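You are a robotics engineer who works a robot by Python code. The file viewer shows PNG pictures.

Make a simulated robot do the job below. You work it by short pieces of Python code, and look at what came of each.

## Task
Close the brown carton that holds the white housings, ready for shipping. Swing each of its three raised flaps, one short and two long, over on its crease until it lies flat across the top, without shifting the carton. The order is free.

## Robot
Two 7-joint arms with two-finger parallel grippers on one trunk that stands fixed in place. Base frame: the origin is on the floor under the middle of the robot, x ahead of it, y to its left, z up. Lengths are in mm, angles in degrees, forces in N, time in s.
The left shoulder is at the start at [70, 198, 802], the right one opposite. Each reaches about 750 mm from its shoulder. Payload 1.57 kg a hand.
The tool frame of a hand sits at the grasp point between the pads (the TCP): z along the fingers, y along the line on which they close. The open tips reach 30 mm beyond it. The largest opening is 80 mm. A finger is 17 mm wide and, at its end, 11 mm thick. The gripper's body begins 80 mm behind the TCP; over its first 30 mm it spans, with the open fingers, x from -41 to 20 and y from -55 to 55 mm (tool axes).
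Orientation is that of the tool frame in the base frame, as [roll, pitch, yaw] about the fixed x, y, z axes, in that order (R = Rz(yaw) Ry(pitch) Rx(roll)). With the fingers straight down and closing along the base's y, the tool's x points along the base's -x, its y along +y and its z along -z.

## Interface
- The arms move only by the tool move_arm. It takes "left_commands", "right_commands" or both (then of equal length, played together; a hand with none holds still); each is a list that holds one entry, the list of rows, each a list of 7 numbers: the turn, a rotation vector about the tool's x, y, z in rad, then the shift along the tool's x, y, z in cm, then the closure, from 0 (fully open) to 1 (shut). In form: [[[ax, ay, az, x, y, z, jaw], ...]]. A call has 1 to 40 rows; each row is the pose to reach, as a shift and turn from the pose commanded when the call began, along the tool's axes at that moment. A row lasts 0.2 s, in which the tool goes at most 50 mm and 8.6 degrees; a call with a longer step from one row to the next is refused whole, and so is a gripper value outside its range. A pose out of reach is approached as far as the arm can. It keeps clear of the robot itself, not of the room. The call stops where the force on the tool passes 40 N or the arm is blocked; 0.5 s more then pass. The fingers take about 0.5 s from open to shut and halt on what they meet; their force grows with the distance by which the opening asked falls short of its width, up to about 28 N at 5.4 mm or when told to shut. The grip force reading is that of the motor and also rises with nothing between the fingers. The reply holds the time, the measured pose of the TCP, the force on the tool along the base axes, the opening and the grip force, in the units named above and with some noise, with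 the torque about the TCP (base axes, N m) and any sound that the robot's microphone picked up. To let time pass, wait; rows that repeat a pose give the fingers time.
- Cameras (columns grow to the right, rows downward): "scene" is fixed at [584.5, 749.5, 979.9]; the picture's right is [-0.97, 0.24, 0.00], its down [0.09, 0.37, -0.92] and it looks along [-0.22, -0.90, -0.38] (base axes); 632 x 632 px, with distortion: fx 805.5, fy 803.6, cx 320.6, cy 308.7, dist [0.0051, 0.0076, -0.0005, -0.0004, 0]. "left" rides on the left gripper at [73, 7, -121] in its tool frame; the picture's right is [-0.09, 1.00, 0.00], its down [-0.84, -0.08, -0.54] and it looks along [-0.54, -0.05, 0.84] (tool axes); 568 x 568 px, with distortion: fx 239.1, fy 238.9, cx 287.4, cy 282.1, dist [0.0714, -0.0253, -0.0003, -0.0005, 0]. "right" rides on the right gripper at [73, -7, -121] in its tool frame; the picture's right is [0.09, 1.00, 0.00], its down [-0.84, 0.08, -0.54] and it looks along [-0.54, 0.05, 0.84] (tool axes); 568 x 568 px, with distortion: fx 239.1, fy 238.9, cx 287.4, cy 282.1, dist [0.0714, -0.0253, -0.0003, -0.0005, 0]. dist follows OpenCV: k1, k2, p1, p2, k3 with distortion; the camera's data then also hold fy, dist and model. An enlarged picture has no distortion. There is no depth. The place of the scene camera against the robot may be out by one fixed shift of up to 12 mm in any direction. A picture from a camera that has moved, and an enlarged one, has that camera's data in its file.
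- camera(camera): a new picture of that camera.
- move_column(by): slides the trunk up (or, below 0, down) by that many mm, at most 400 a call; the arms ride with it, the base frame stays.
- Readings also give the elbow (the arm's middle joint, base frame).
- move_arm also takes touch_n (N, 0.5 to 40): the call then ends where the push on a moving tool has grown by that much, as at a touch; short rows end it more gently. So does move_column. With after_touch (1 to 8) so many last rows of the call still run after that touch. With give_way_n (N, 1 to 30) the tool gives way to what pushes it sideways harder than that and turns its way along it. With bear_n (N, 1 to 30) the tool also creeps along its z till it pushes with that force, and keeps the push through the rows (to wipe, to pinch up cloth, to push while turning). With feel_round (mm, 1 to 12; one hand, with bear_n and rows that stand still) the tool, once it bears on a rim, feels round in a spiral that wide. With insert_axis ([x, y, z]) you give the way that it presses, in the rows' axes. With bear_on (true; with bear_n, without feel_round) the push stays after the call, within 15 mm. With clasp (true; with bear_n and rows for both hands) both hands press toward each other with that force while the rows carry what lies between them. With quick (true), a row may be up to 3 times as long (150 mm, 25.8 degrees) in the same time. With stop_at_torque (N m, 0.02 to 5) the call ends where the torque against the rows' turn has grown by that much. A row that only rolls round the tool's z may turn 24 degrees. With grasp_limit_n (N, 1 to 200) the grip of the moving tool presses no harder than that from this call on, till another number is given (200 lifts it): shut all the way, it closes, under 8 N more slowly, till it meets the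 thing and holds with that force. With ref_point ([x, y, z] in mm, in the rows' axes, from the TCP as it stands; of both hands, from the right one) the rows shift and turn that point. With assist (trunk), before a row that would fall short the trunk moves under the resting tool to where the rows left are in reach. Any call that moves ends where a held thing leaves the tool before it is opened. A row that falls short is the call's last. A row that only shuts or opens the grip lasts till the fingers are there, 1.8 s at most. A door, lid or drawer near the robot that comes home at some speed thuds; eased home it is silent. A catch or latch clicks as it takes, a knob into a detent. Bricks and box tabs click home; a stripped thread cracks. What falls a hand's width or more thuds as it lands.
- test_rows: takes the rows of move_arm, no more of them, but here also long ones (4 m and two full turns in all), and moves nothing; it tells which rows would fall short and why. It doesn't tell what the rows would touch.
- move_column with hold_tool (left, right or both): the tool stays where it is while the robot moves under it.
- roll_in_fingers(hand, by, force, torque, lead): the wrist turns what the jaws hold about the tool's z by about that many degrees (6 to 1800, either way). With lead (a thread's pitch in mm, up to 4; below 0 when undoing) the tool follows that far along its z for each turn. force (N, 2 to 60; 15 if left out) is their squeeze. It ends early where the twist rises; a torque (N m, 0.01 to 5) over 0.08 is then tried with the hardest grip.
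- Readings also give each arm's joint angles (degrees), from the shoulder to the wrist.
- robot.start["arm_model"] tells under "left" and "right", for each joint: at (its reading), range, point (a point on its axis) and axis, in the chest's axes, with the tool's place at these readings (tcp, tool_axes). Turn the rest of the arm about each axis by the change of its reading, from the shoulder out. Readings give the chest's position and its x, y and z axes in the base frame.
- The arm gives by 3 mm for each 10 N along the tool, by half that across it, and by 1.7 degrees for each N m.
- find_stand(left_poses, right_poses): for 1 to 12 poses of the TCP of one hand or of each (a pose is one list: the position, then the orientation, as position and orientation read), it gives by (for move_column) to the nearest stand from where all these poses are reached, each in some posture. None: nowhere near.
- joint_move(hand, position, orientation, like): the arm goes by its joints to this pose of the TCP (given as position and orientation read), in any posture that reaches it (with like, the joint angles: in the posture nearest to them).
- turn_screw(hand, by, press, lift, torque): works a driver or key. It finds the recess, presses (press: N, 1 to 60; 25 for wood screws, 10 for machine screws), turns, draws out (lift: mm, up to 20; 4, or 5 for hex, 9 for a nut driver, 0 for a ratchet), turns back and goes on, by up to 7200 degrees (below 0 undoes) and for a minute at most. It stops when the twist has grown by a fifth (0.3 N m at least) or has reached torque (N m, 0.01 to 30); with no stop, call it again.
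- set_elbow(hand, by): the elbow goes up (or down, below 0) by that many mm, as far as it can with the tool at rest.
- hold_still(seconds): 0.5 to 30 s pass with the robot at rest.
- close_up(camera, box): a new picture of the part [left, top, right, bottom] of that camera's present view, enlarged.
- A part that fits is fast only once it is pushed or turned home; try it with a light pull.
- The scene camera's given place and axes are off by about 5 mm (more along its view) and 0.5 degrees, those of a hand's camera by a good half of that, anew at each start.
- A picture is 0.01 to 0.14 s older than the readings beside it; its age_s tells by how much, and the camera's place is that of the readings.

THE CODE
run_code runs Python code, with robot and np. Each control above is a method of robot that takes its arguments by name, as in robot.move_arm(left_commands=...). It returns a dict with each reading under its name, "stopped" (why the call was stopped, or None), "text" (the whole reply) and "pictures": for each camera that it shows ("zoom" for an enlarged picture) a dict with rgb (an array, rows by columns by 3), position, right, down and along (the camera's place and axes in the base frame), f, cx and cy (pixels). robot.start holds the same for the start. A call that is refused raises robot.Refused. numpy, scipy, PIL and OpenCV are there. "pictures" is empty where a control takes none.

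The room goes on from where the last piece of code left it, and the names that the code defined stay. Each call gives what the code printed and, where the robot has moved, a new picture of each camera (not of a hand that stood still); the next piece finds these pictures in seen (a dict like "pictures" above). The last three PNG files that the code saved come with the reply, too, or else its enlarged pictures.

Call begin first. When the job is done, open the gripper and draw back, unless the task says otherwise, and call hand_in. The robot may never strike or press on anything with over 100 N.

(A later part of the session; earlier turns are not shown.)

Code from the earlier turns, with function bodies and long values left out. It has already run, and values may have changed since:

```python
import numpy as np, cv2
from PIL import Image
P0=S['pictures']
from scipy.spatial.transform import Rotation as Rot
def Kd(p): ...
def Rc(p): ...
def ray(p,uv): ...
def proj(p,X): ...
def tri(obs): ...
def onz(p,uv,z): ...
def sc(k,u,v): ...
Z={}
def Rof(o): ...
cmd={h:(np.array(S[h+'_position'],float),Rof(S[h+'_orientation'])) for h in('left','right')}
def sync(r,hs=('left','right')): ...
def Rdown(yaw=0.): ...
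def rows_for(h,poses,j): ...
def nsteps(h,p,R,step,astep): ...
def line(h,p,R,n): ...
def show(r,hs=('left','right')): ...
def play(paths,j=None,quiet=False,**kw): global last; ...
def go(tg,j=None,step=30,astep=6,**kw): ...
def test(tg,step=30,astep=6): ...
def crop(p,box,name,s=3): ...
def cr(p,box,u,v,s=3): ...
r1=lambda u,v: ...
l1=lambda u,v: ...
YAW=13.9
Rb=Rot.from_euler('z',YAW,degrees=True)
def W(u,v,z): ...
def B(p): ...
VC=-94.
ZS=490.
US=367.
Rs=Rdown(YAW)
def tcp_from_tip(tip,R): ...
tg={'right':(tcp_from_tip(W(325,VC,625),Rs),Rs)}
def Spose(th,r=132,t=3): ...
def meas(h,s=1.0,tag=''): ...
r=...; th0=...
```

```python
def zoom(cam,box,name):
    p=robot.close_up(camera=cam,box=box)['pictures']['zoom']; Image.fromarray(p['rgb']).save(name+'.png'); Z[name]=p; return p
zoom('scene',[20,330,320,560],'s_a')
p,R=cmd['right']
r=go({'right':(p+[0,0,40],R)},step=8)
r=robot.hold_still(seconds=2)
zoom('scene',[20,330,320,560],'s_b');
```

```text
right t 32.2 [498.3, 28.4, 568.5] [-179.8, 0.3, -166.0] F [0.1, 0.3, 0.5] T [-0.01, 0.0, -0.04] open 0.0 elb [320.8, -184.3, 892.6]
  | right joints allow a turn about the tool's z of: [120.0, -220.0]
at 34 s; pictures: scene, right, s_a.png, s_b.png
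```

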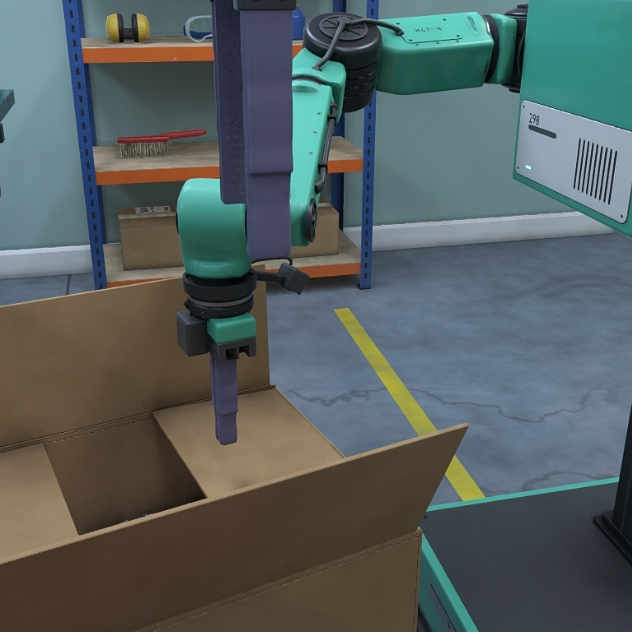

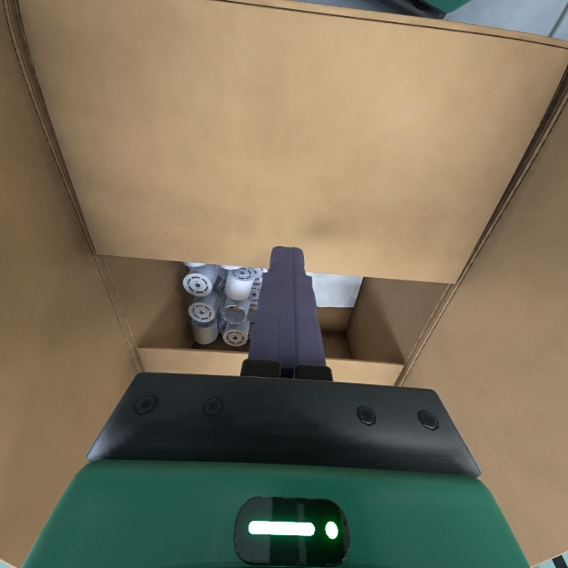

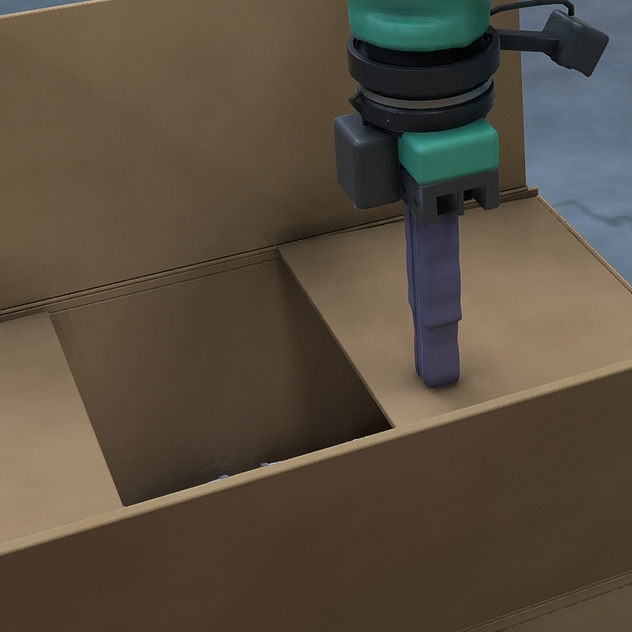

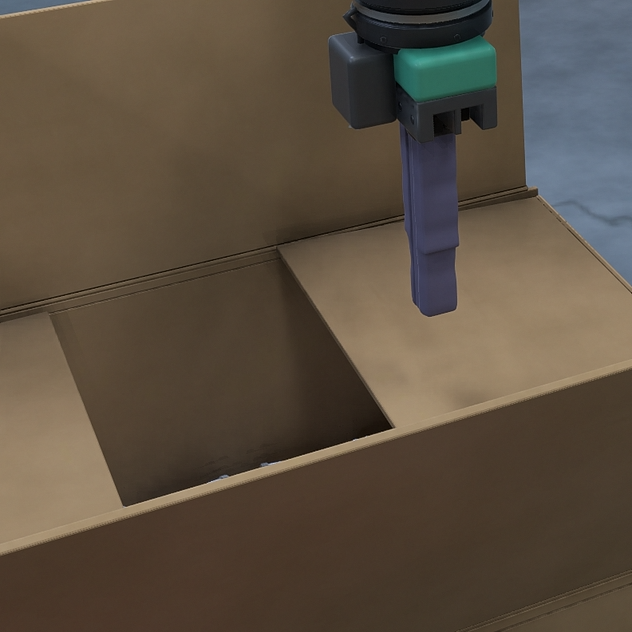

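```python
r=go({'right':Spose(87)},step=10,quiet=True)
r=go({'right':Spose(89.7)},step=2,touch_n=4,quiet=True);meas('right')
p,R=cmd['right']
r=go({'right':(p+[0,0,60],R)},step=12)
zoom('scene',[20,330,320,560],'s_b');
```

```text
right t 37.7 tip(uvz) [491.1 -93.3 495.1] F(uvz) [ 0.7  -0.07 -0.4 ] T [-0.01 -0.05  0.02]
right t 39.1 [497.6, 27.3, 584.3] [-179.8, 0.3, -166.0] F [0.8, 0.4, 0.2] T [0.03, 0.01, -0.02] open 0.0 elb [323.3, -193.2, 902.5]
  | right joints allow a turn about the tool's z of: [120.0, -220.0]
at 39 s; pictures: scene, right, s_b.png
```

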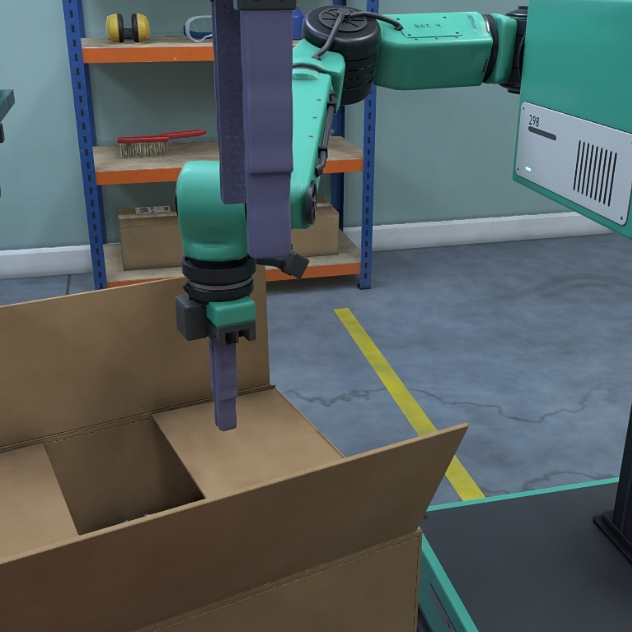

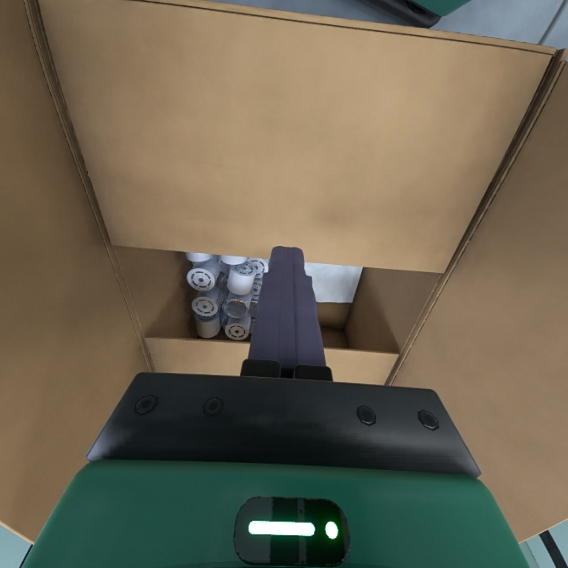

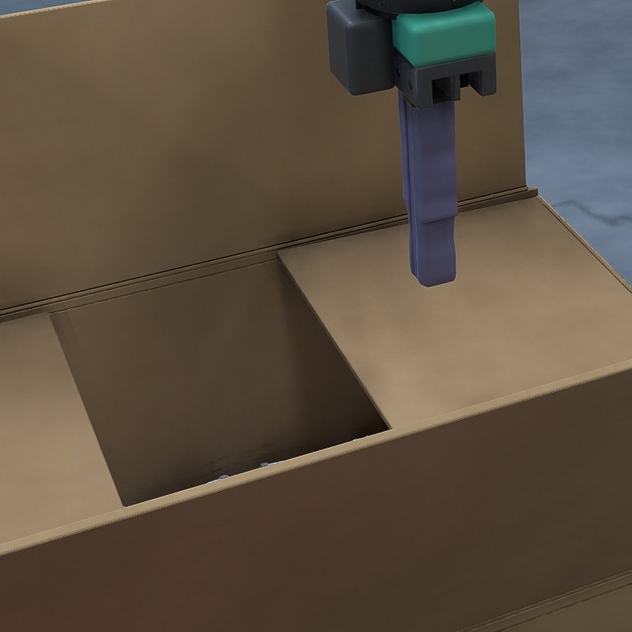

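```python
Rl=Rb*Rot.from_euler('y',-15,degrees=True)*Rof([180,0,180])
print('tool z',Rl.apply([0,0,1]))
UL=570.; ZL=498.; VR=-261.; VL=73.
tg={'right':(tcp_from_tip(W(500,VC,720),Rl),Rl)}; test(tg); r=go(tg)
tg={'right':(tcp_from_tip(W(UL,-310,720),Rl),Rl)}; test(tg); r=go(tg)
tg={'right':(tcp_from_tip(W(UL,-310,628),Rl),Rl)}; test(tg); r=go(tg,step=20,touch_n=5)
def Lpose(side,th,r=130,t=2.5,u=None):
    a=np.radians(th); s=1 if side=='R' else -1; v0=VR if side=='R' else VL
    tip=W(UL if u is None else u,v0+s*(r*np.sin(a)-10-t*np.cos(a)),ZL+r*np.cos(a)+t*np.sin(a)+2)
    return (tcp_from_tip(tip,Rl),Rl)
print(robot.test_rows(right_commands=[rows_for('right',[Lpose('R',t) for t in range(-10,91,5)],1)])['text'])
```

```text
tool z [ 0.25123991  0.06217559 -0.96592583]
every row is in reach
right t 40.9 [498.2, 26.9, 749.2] [179.9, 15.3, -166.0] F [0.2, -0.3, 0.0] T [-0.02, -0.01, -0.02] open 0.0 elb [301.8, -245.5, 994.1]
  | right joints allow a turn about the tool's z of: [130.0, -240.0]
every row is in reach
right t 43.0 [620.3, -165.4, 751.2] [179.6, 15.1, -166.0] F [-0.2, -0.3, 0.5] T [-0.02, -0.03, 0.0] open 0.0 elb [290.3, -300.3, 961.5]
  | right joints allow a turn about the tool's z of: [150.0, -200.0]
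every row is in reach
right t 47.7 [618.7, -164.8, 658.3] [179.8, 15.3, -166.0] F [-0.6, -0.6, -0.1] T [-0.03, 0.01, 0.04] open 0.0 elb [298.7, -303.0, 925.8]
  | right joints allow a turn about the tool's z of: [140.0, -200.0]
every row is in reach
at 48 s; pictures: scene, right
```

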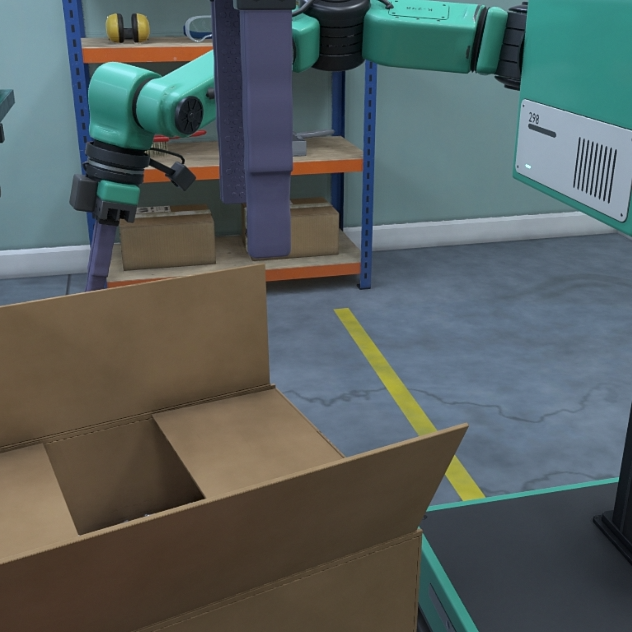

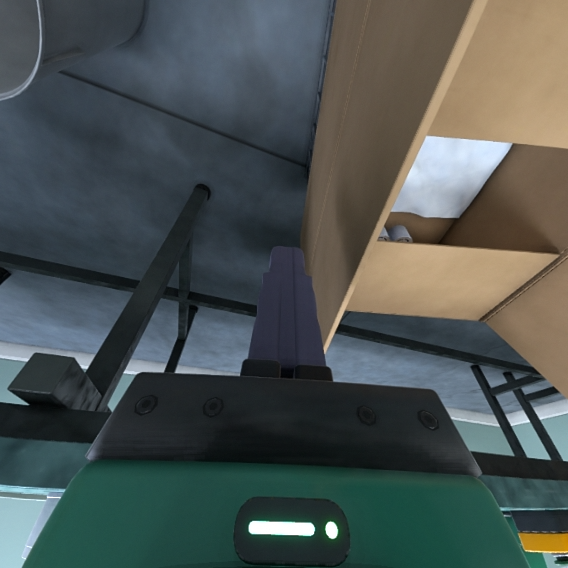

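```python
r=go({'right':Lpose('R',-8)},step=8,touch_n=5,quiet=True);meas('right',tag='-8')
th0=-8
for th1 in (10,35,60,80):
    r=play({'right':[Lpose('R',t) for t in np.linspace(th0,th1,8)[1:]]},touch_n=5,quiet=True)
    meas('right',tag=str(th1)); th0=th1
    if r['stopped']: print(r['stopped']);break
```

```text
-8 right t 49.8 tip(uvz) [ 569.2 -289.5  629.5] F(uvz) [-0.48 -0.29  1.1 ] T [-0.02  0.    0.  ]
10 right t 52.9 tip(uvz) [ 569.3 -250.3  629.1] F(uvz) [-0.24  0.27  0.3 ] T [ 0.01  0.05 -0.02]
35 right t 56.6 tip(uvz) [ 570.8 -195.6  608.3] F(uvz) [0.32 0.03 0.3 ] T [-0.04 -0.02  0.02]
60 right t 60.3 tip(uvz) [ 567.9 -159.2  568.3] F(uvz) [ 0.66 -1.09  1.7 ] T [ 0.02  0.   -0.01]
80 right t 63.5 tip(uvz) [ 572.5 -139.5  526.8] F(uvz) [ 0.24 -0.27  0.3 ] T [ 0.    0.01 -0.01]
at 63 s; pictures: scene, right
```

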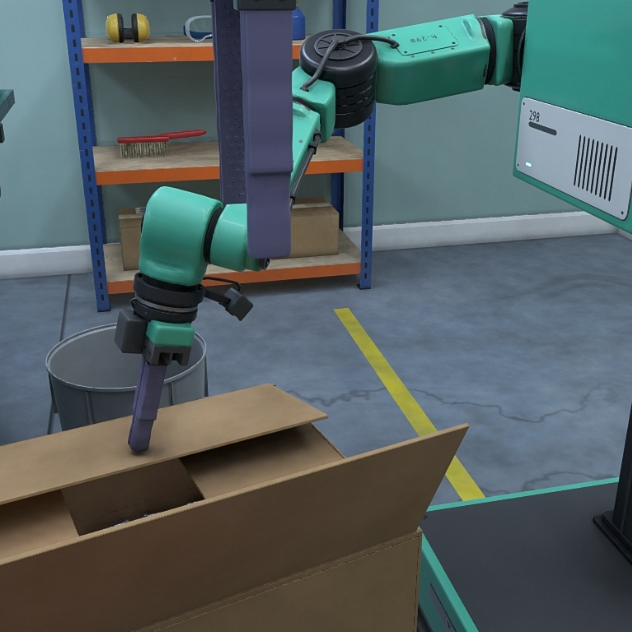

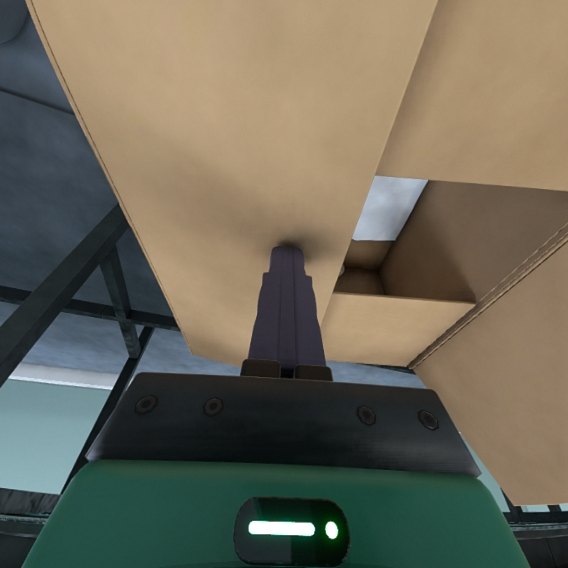

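```python
r=play({'right':[Lpose('R',t) for t in np.linspace(80,88.5,8)[1:]]},touch_n=4,quiet=True)
meas('right',tag='88.5')
zoom('scene',[150,340,370,500],'s_a');
```

```text
88.5 right t 66.4 tip(uvz) [ 571.3 -138.7  507. ] F(uvz) [ 0.61  0.37 -0.5 ] T [-0.   -0.02  0.02]
at 66 s; pictures: scene, right, s_a.png
```

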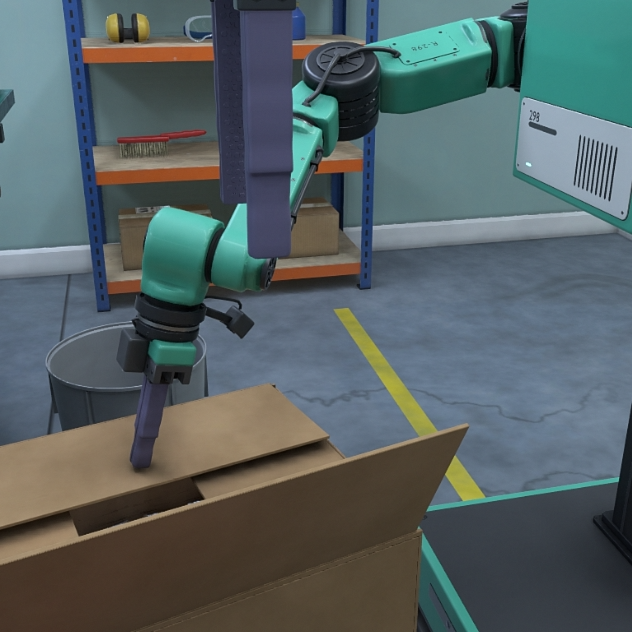

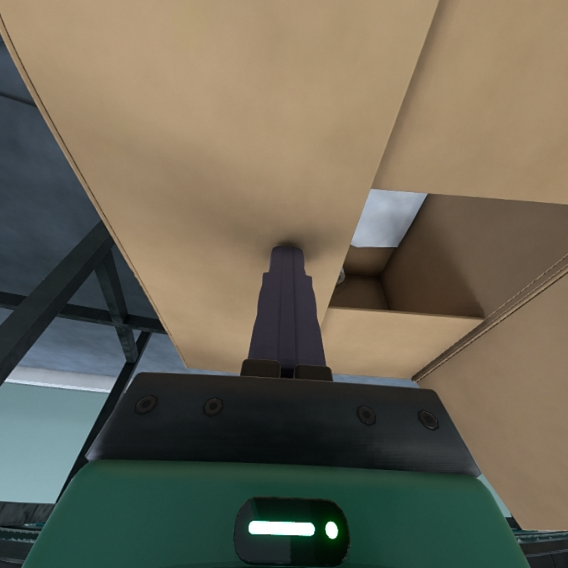

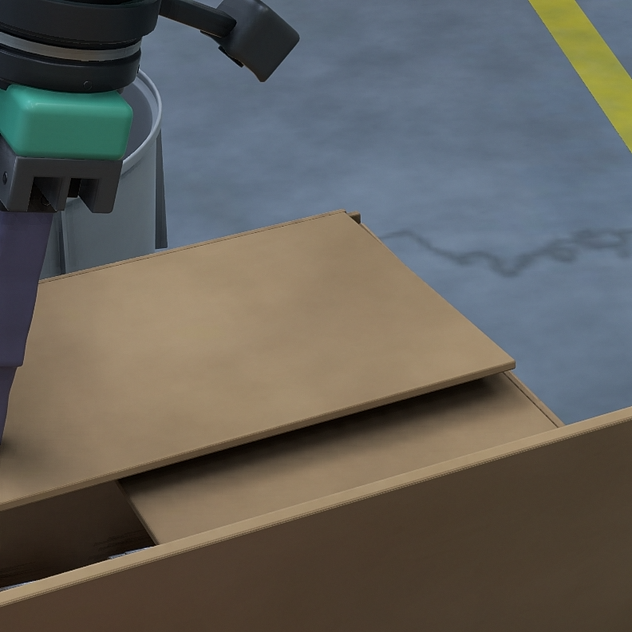

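```python
p,R=cmd['right']
r=go({'right':(p+[0,0,-3],R)},step=1,touch_n=4,quiet=True);meas('right')
zoom('scene',[260,380,370,490],'s_a');
r=go({'right':(p+[0,0,-5.5],R)},step=1,touch_n=4,quiet=True);meas('right')
zoom('scene',[260,380,370,490],'s_b');
```

```text
right t 68.3 tip(uvz) [ 569.6 -139.1  503.7] F(uvz) [ 0.87  0.61 -0.8 ] T [ 0.   -0.03 -0.01]
 right t 70.3 tip(uvz) [ 570.9 -139.5  501.9] F(uvz) [-0.49  0.53  0.7 ] T [-0.01 -0.01  0.02]
at 70 s; pictures: scene, right, s_a.png, s_b.png
```

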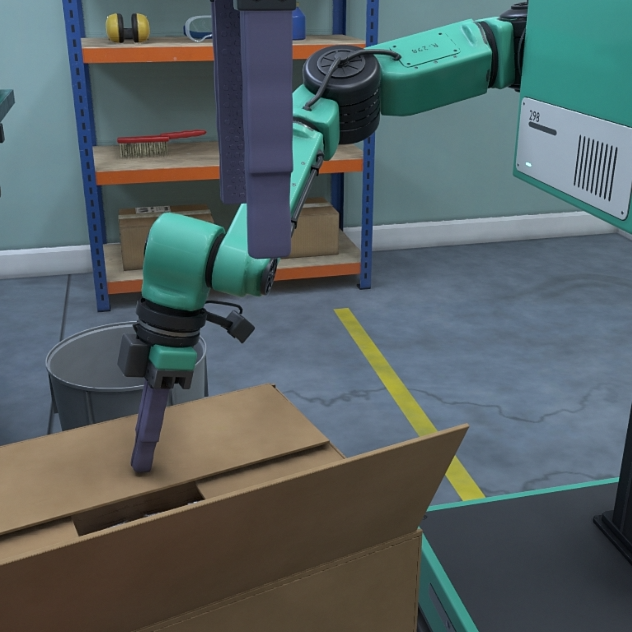

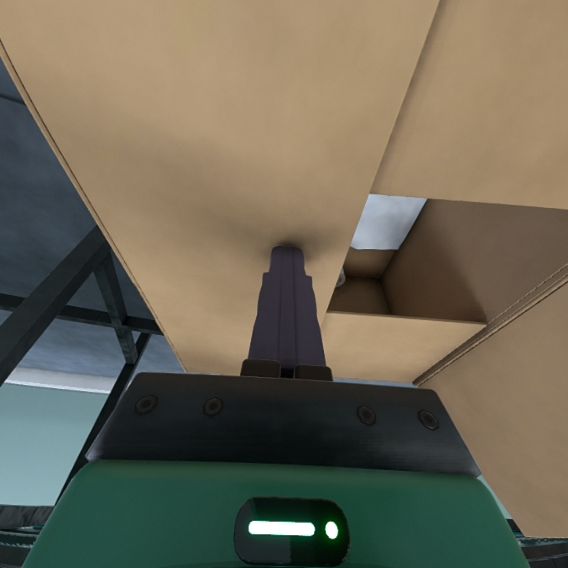

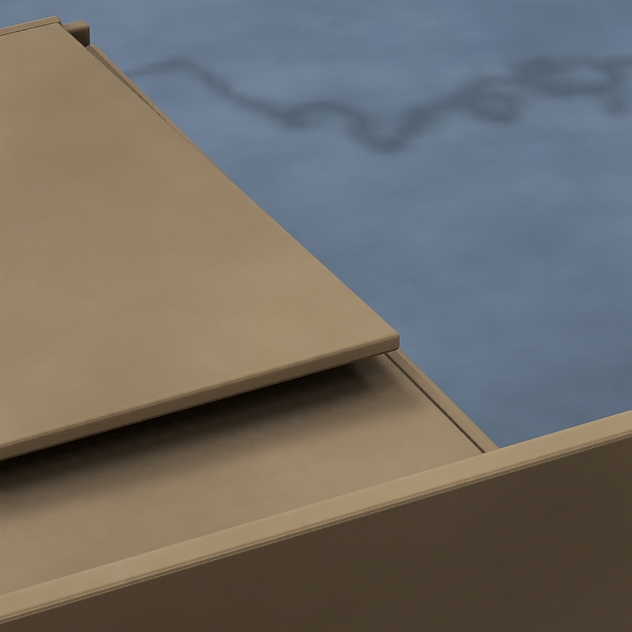

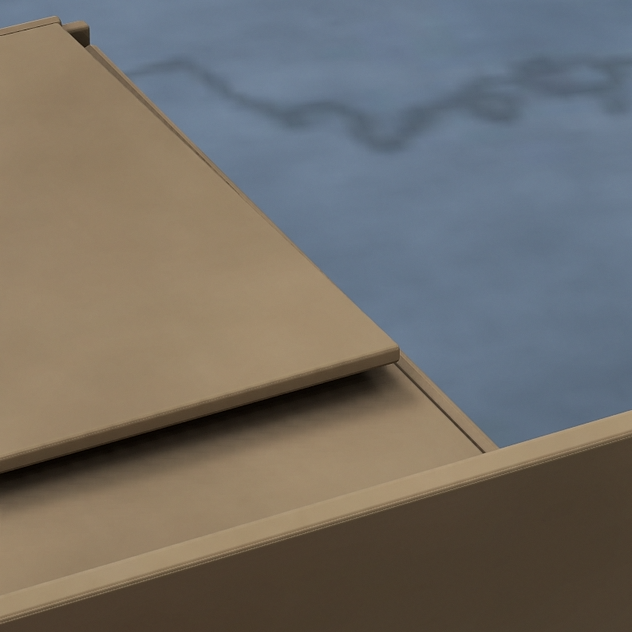

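```python
r=go({'right':(p+[0,0,-7.8],R)},step=1,touch_n=4,quiet=True);meas('right')
zoom('scene',[260,380,370,490],'s_a');
r=go({'right':(p+[0,0,60],R)},step=12)
zoom('scene',[260,380,370,490],'s_b');
```

```text
right t 72.2 tip(uvz) [ 570.3 -139.7  499. ] F(uvz) [-0.9   0.12  0.6 ] T [ 0.    0.02 -0.04]
right t 73.8 [579.2, -1.1, 595.7] [179.9, 15.2, -166.0] F [-0.4, -0.6, -0.5] T [0.02, -0.01, 0.03] open 0.0 elb [323.6, -211.9, 895.1]
  | right joints allow a turn about the tool's z of: [120.0, -220.0]
at 74 s; pictures: scene, right, s_a.png, s_b.png
```

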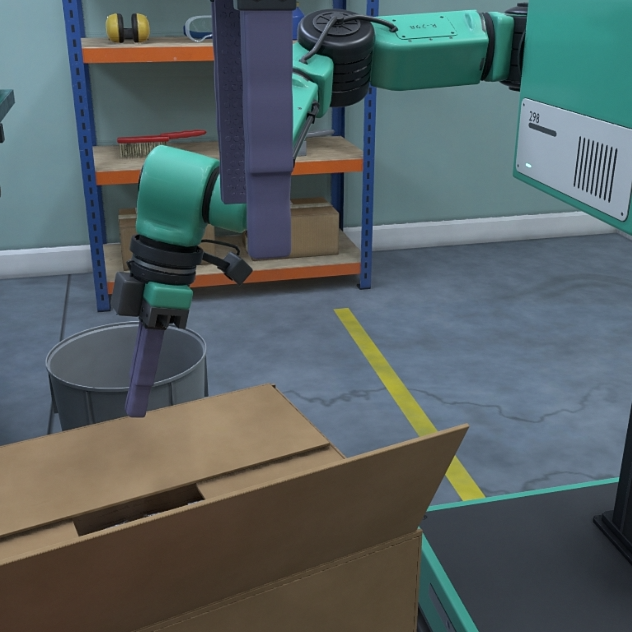

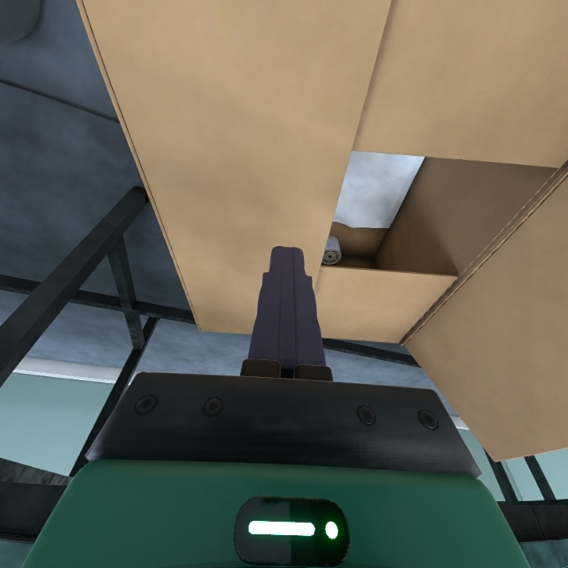

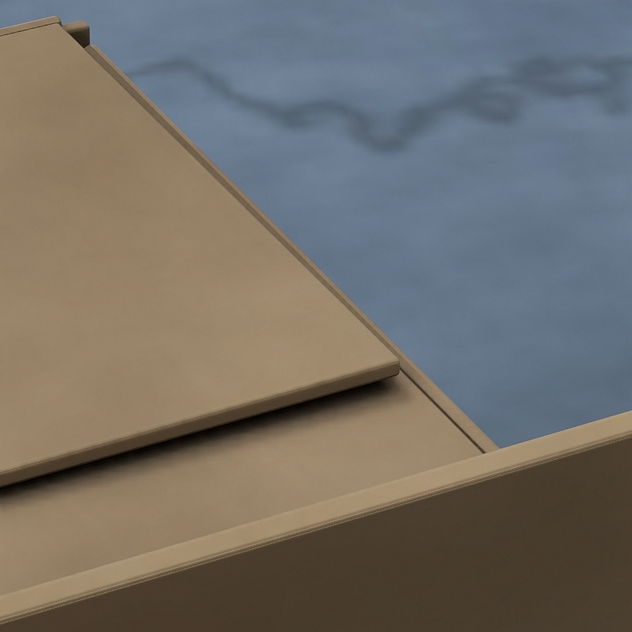

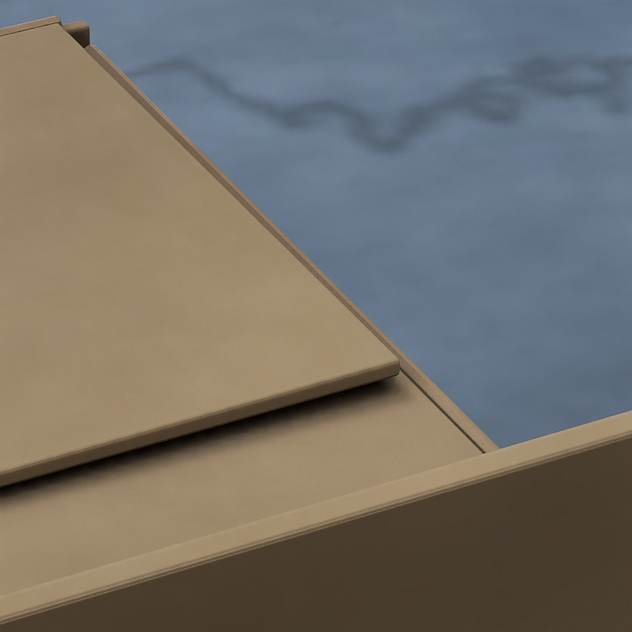

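```python
tg={'right':(np.array([500,-230,800.]),Rdown(YAW))}; test(tg); r=go(tg)
tg={'left':(tcp_from_tip(W(UL,180,730),Rl),Rl)}; test(tg); r=go(tg,j=1.0)
tg={'left':(tcp_from_tip(W(UL,180,624),Rl),Rl)}; test(tg); r=go(tg,step=20,touch_n=5)
print(robot.test_rows(left_commands=[rows_for('left',[Lpose('L',t) for t in range(-30,91,5)],1)])['text'])
```

```text
every row is in reach
right t 76.5 [498.3, -225.8, 802.3] [-180.0, 0.3, -165.9] F [-0.3, -0.6, -0.6] T [-0.01, 0.02, 0.01] open 0.0 elb [236.5, -370.6, 987.6]
  | right joints allow a turn about the tool's z of: [150.0, -200.0]
every row is in reach
left t 78.9 [503.6, 310.3, 762.4] [-180.0, 15.1, -166.1] F [-0.1, -0.1, 0.2] T [-0.01, -0.03, 0.04] open 0.1 elb [175.2, 417.9, 963.9]
  | left joints allow a turn about the tool's z of: [220.0, -110.0]
every row is in reach
left t 83.8 [502.3, 309.2, 656.3] [179.9, 15.1, -166.1] F [-0.1, -0.1, 0.0] T [-0.01, -0.01, 0.01] open 0.1 elb [184.9, 420.6, 926.2]
  | left joints allow a turn about the tool's z of: [230.0, -110.0]
every row is in reach
at 84 s; pictures: scene, right, left
```

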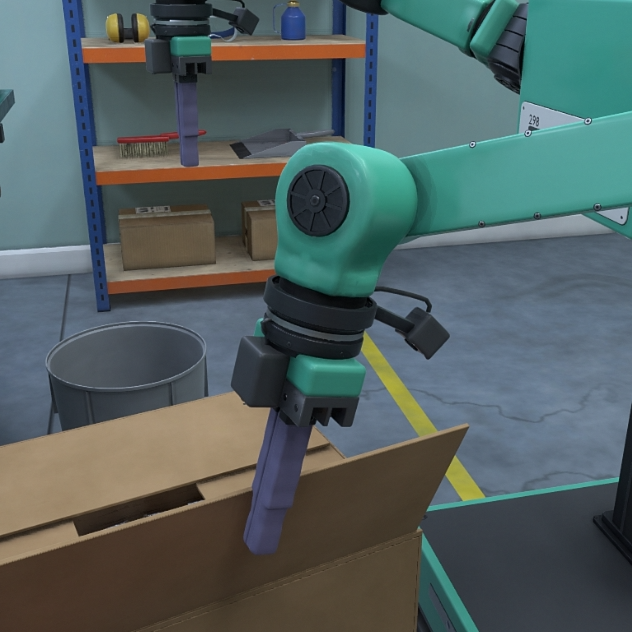

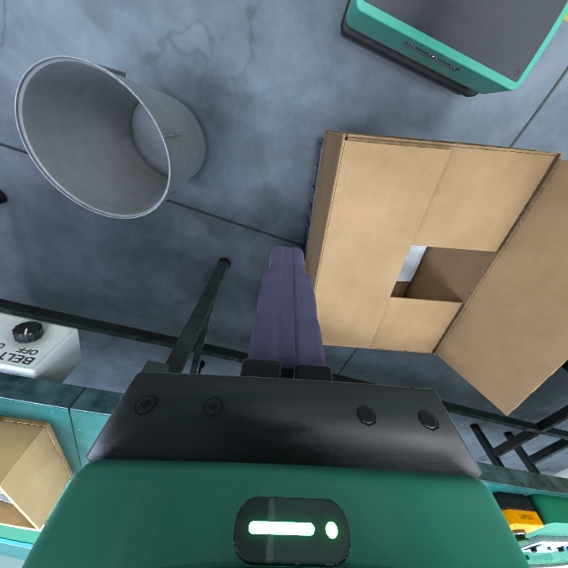

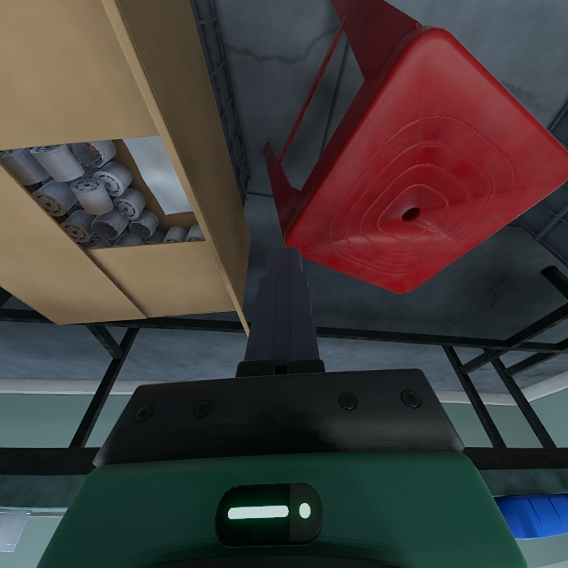

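```python
def rr(t): return float(np.interp(t,[-30,0,20],[139,136,130]))
r=go({'left':Lpose('L',-28,rr(-28))},step=8,touch_n=5,quiet=True);meas('left',tag='-28')
th0=-28
for th1 in (-10,10,35,60,86):
    r=play({'left':[Lpose('L',t,rr(t)) for t in np.linspace(th0,th1,8)[1:]]},touch_n=5,quiet=True)
    meas('left',tag=str(th1)); th0=th1
    if r['stopped']: print(r['stopped']);break
zoom('scene',[250,370,440,560],'s_a');
```

```text
-28 left t 86.3 tip(uvz) [570.1 151.2 624.2] F(uvz) [ 0.61 -0.46 -0.7 ] T [ 0.   -0.02  0.  ]
-10 left t 89.4 tip(uvz) [570.9 110.2 635.9] F(uvz) [-0.32  0.39  0.6 ] T [ 0.    0.01 -0.02]
10 left t 92.8 tip(uvz) [570.8  63.2 634.6] F(uvz) [ 0.75 -0.29  0.3 ] T [-0.    0.02 -0.01]
35 left t 96.5 tip(uvz) [571.8   9.8 610.8] F(uvz) [ 0.87 -0.22  0.  ] T [-0.01  0.01 -0.01]
60 left t 100.2 tip(uvz) [571.1 -28.4 568.9] F(uvz) [-0.24 -0.56 -1.  ] T [-0.02 -0.    0.  ]
86 left t 104.0 tip(uvz) [571.1 -47.  514.1] F(uvz) [ 0.44  0.51 -0.5 ] T [-0.03 -0.02 -0.04]
at 104 s; pictures: scene, left, s_a.png
```

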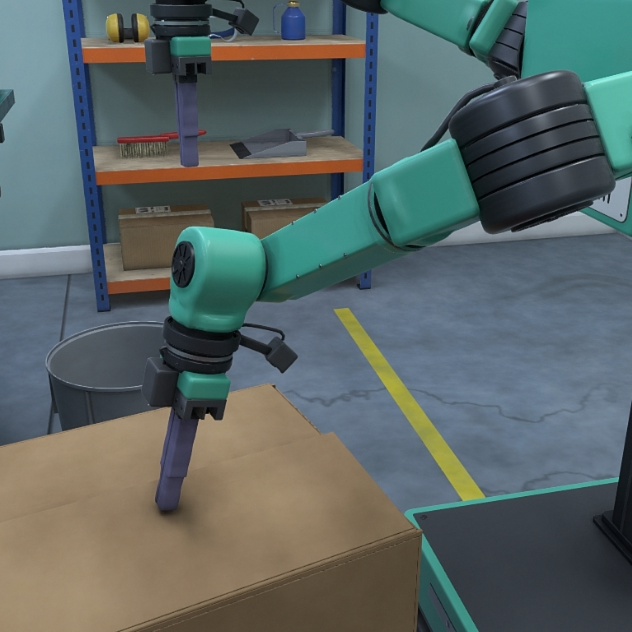

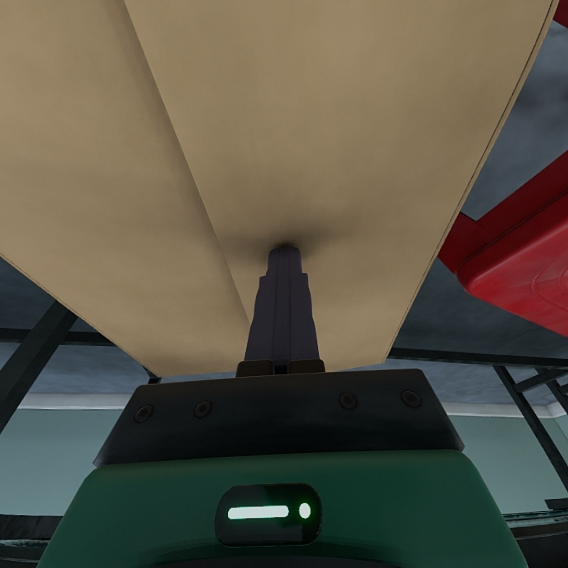

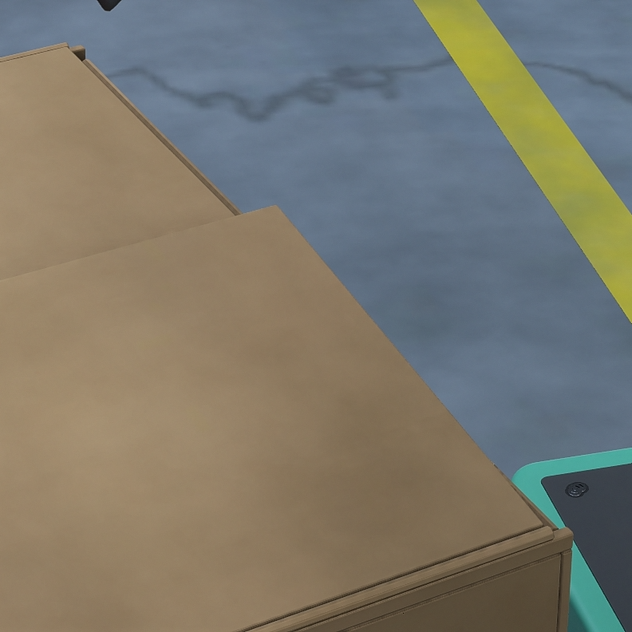

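```python
p,R=cmd['left']
r=go({'left':(p+[0,0,-12.5],R)},step=2,touch_n=4,quiet=True);meas('left')
zoom('scene',[290,410,400,520],'s_a');
```

```text
left t 106.8 tip(uvz) [570.5 -45.9 501.3] F(uvz) [-1.07  0.26 -0.1 ] T [ 0.03 -0.04  0.02]
at 107 s; pictures: scene, left, s_a.png
```

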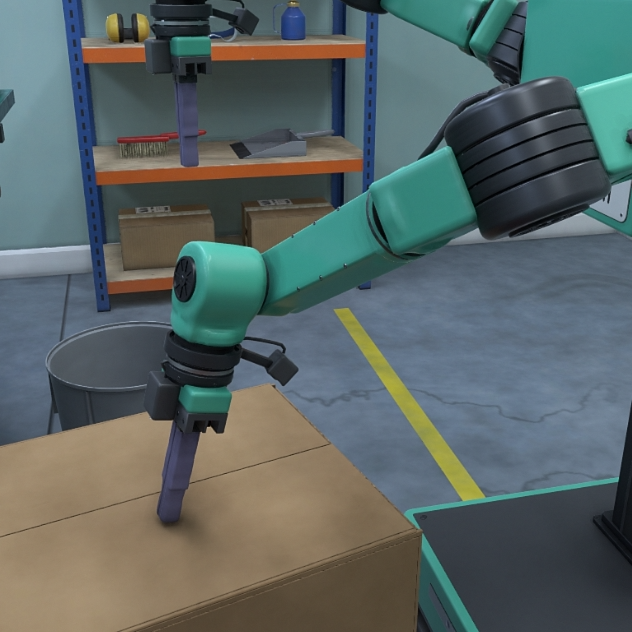

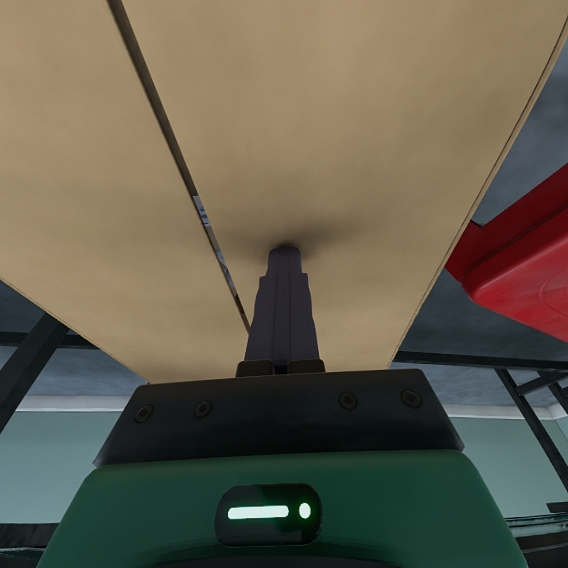

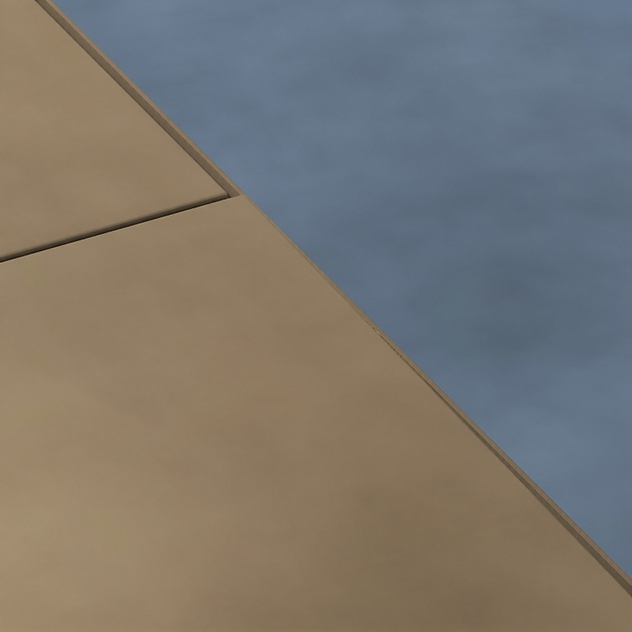

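```python
r=go({'left':(p+[0,0,-14.8],R)},step=1,touch_n=4,quiet=True);meas('left')
zoom('scene',[290,410,400,520],'s_a');
r=go({'left':(p+[0,0,100],R)},step=15)
zoom('scene',[290,410,400,520],'s_b');
```

```text
left t 108.8 tip(uvz) [570.3 -46.8 500.3] F(uvz) [-0.73 -0.44  0.2 ] T [-0.03 -0.02 -0.02]
left t 110.8 [558.1, 91.1, 643.0] [-180.0, 15.2, -166.1] F [-0.4, -0.6, -0.2] T [0.03, 0.01, 0.02] open 0.1 elb [303.4, 286.4, 924.6]
  | left joints allow a turn about the tool's z of: [250.0, -90.0]
at 111 s; pictures: scene, left, s_a.png, s_b.png
```

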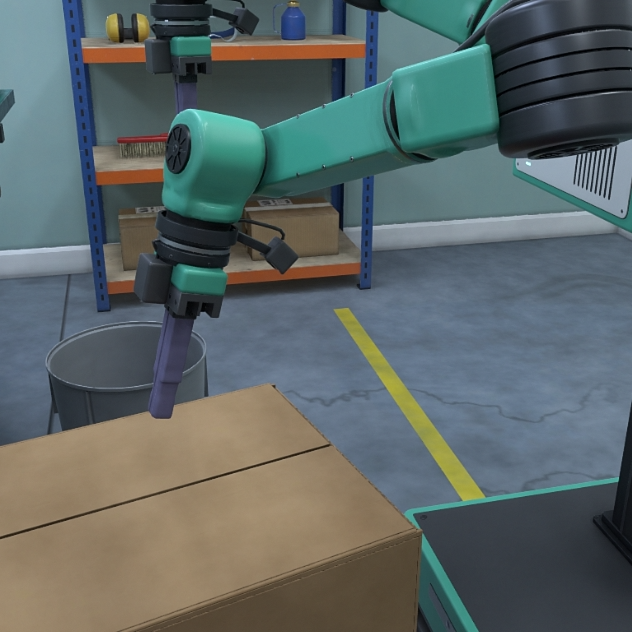

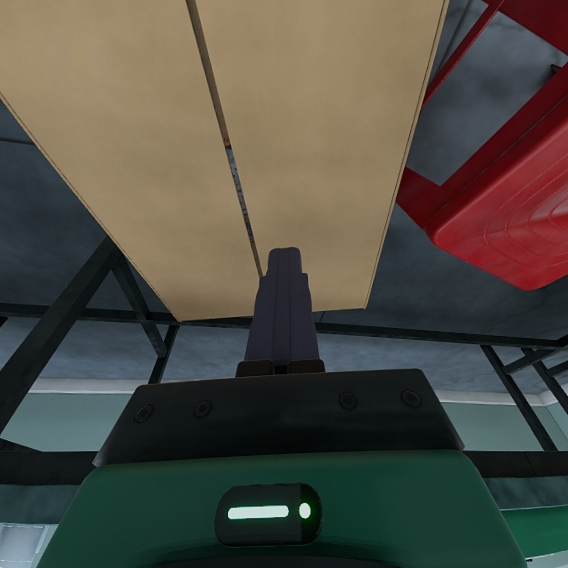

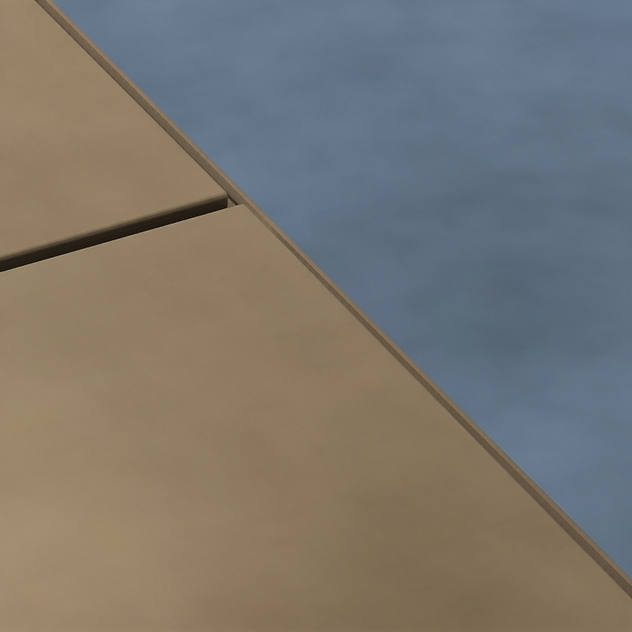

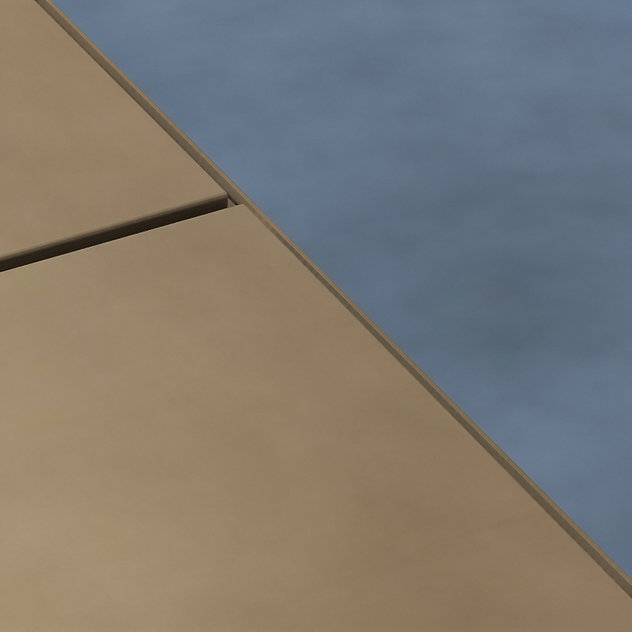

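```python
tg={'left':(np.array([490,235,860.]),Rdown(0)),'right':(np.array([500,-200,860.]),Rdown(0))}; test(tg); r=go(tg,j=0.0)
r=robot.hold_still(seconds=10); show(r)
zoom('scene',[290,410,400,520],'s_c')
print('change at the seam', np.abs(Z['s_c']['rgb'].astype(float)-Z['s_b']['rgb']).mean())
pn=robot.camera(camera='scene')['pictures']['scene']
a=np.hstack([P0['scene']['rgb'][500:632,340:460],pn['rgb'][500:632,340:460]])
Image.fromarray(a).resize((a.shape[1]*4,a.shape[0]*4),Image.LANCZOS).save('cmp.png')
```

```text
every row is in reach
left t 113.2 [489.1, 235.9, 864.4] [-180.0, 0.1, 179.9] F [-0.3, -0.5, 0.8] T [-0.02, -0.01, -0.01] open 79.9 elb [230.1, 365.4, 997.9]
right t 113.2 [499.0, -199.2, 860.4] [-179.9, 0.2, 180.0] F [0.3, 0.7, -0.4] T [0.01, 0.03, -0.01] open 79.9 elb [241.7, -342.8, 1015.1]
  | left joints allow a turn about the tool's z of: [220.0, -130.0] | right joints allow a turn about the tool's z of: [140.0, -220.0]
left t 123.2 [490.6, 235.4, 862.6] [179.9, 0.0, 179.9] F [-0.1, 0.0, -0.3] T [0.02, 0.0, -0.03] open 79.9 elb [232.1, 367.0, 999.1]
right t 123.2 [499.2, -199.1, 860.3] [-179.9, 0.2, 180.0] F [-0.6, 0.2, -0.8] T [-0.01, -0.02, -0.02] open 79.9 elb [241.7, -342.8, 1015.1]
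change at the seam 4.554005267585323
at 123 s; pictures: scene, right, left, s_c.png, cmp.png
```

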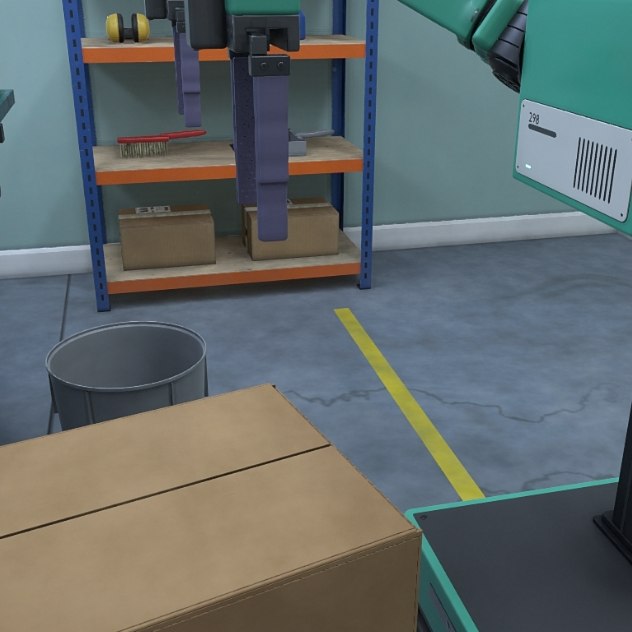

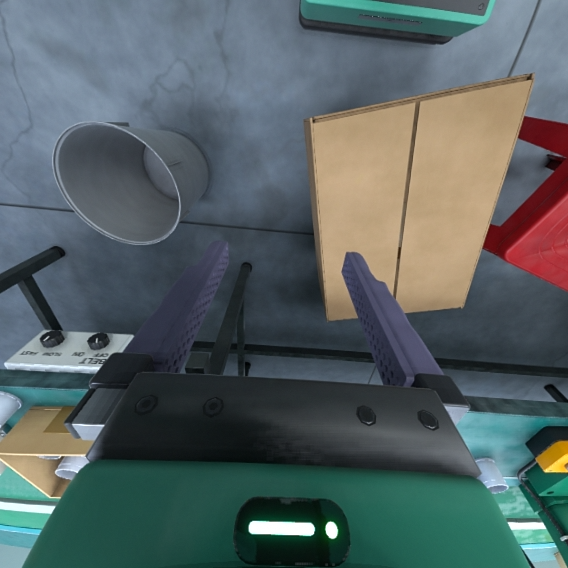

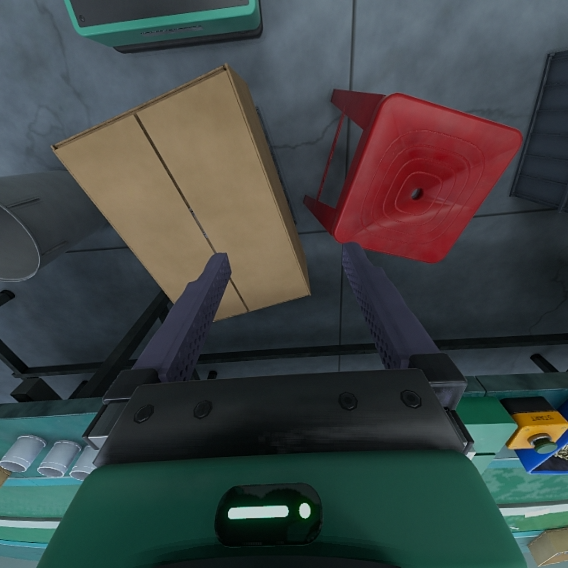

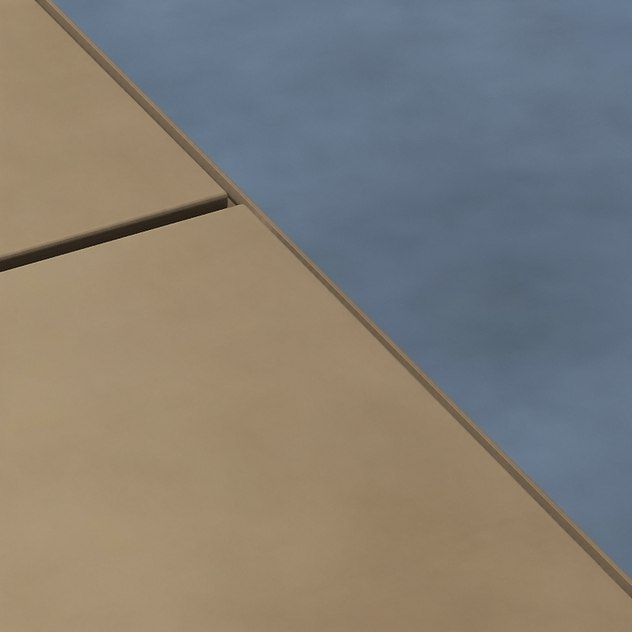

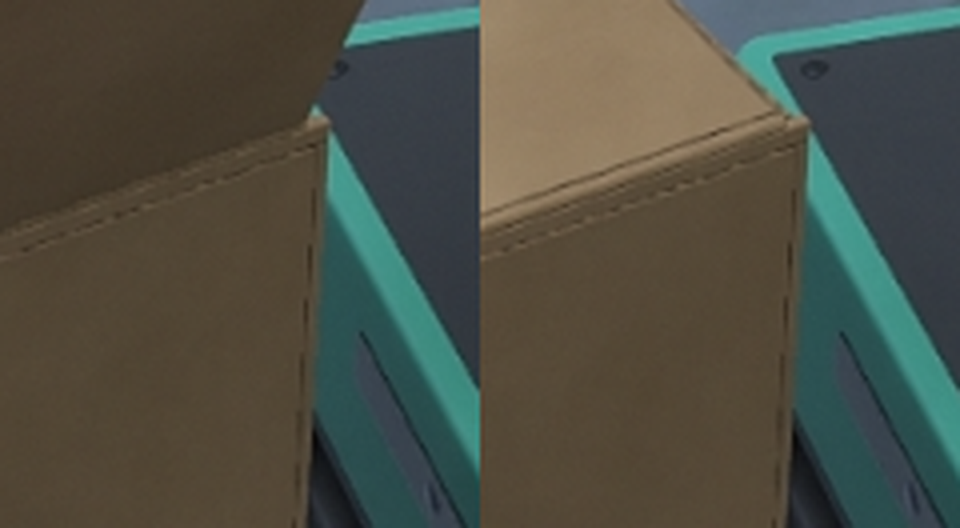

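Request:
hand_in()

```text
Handed in.
```

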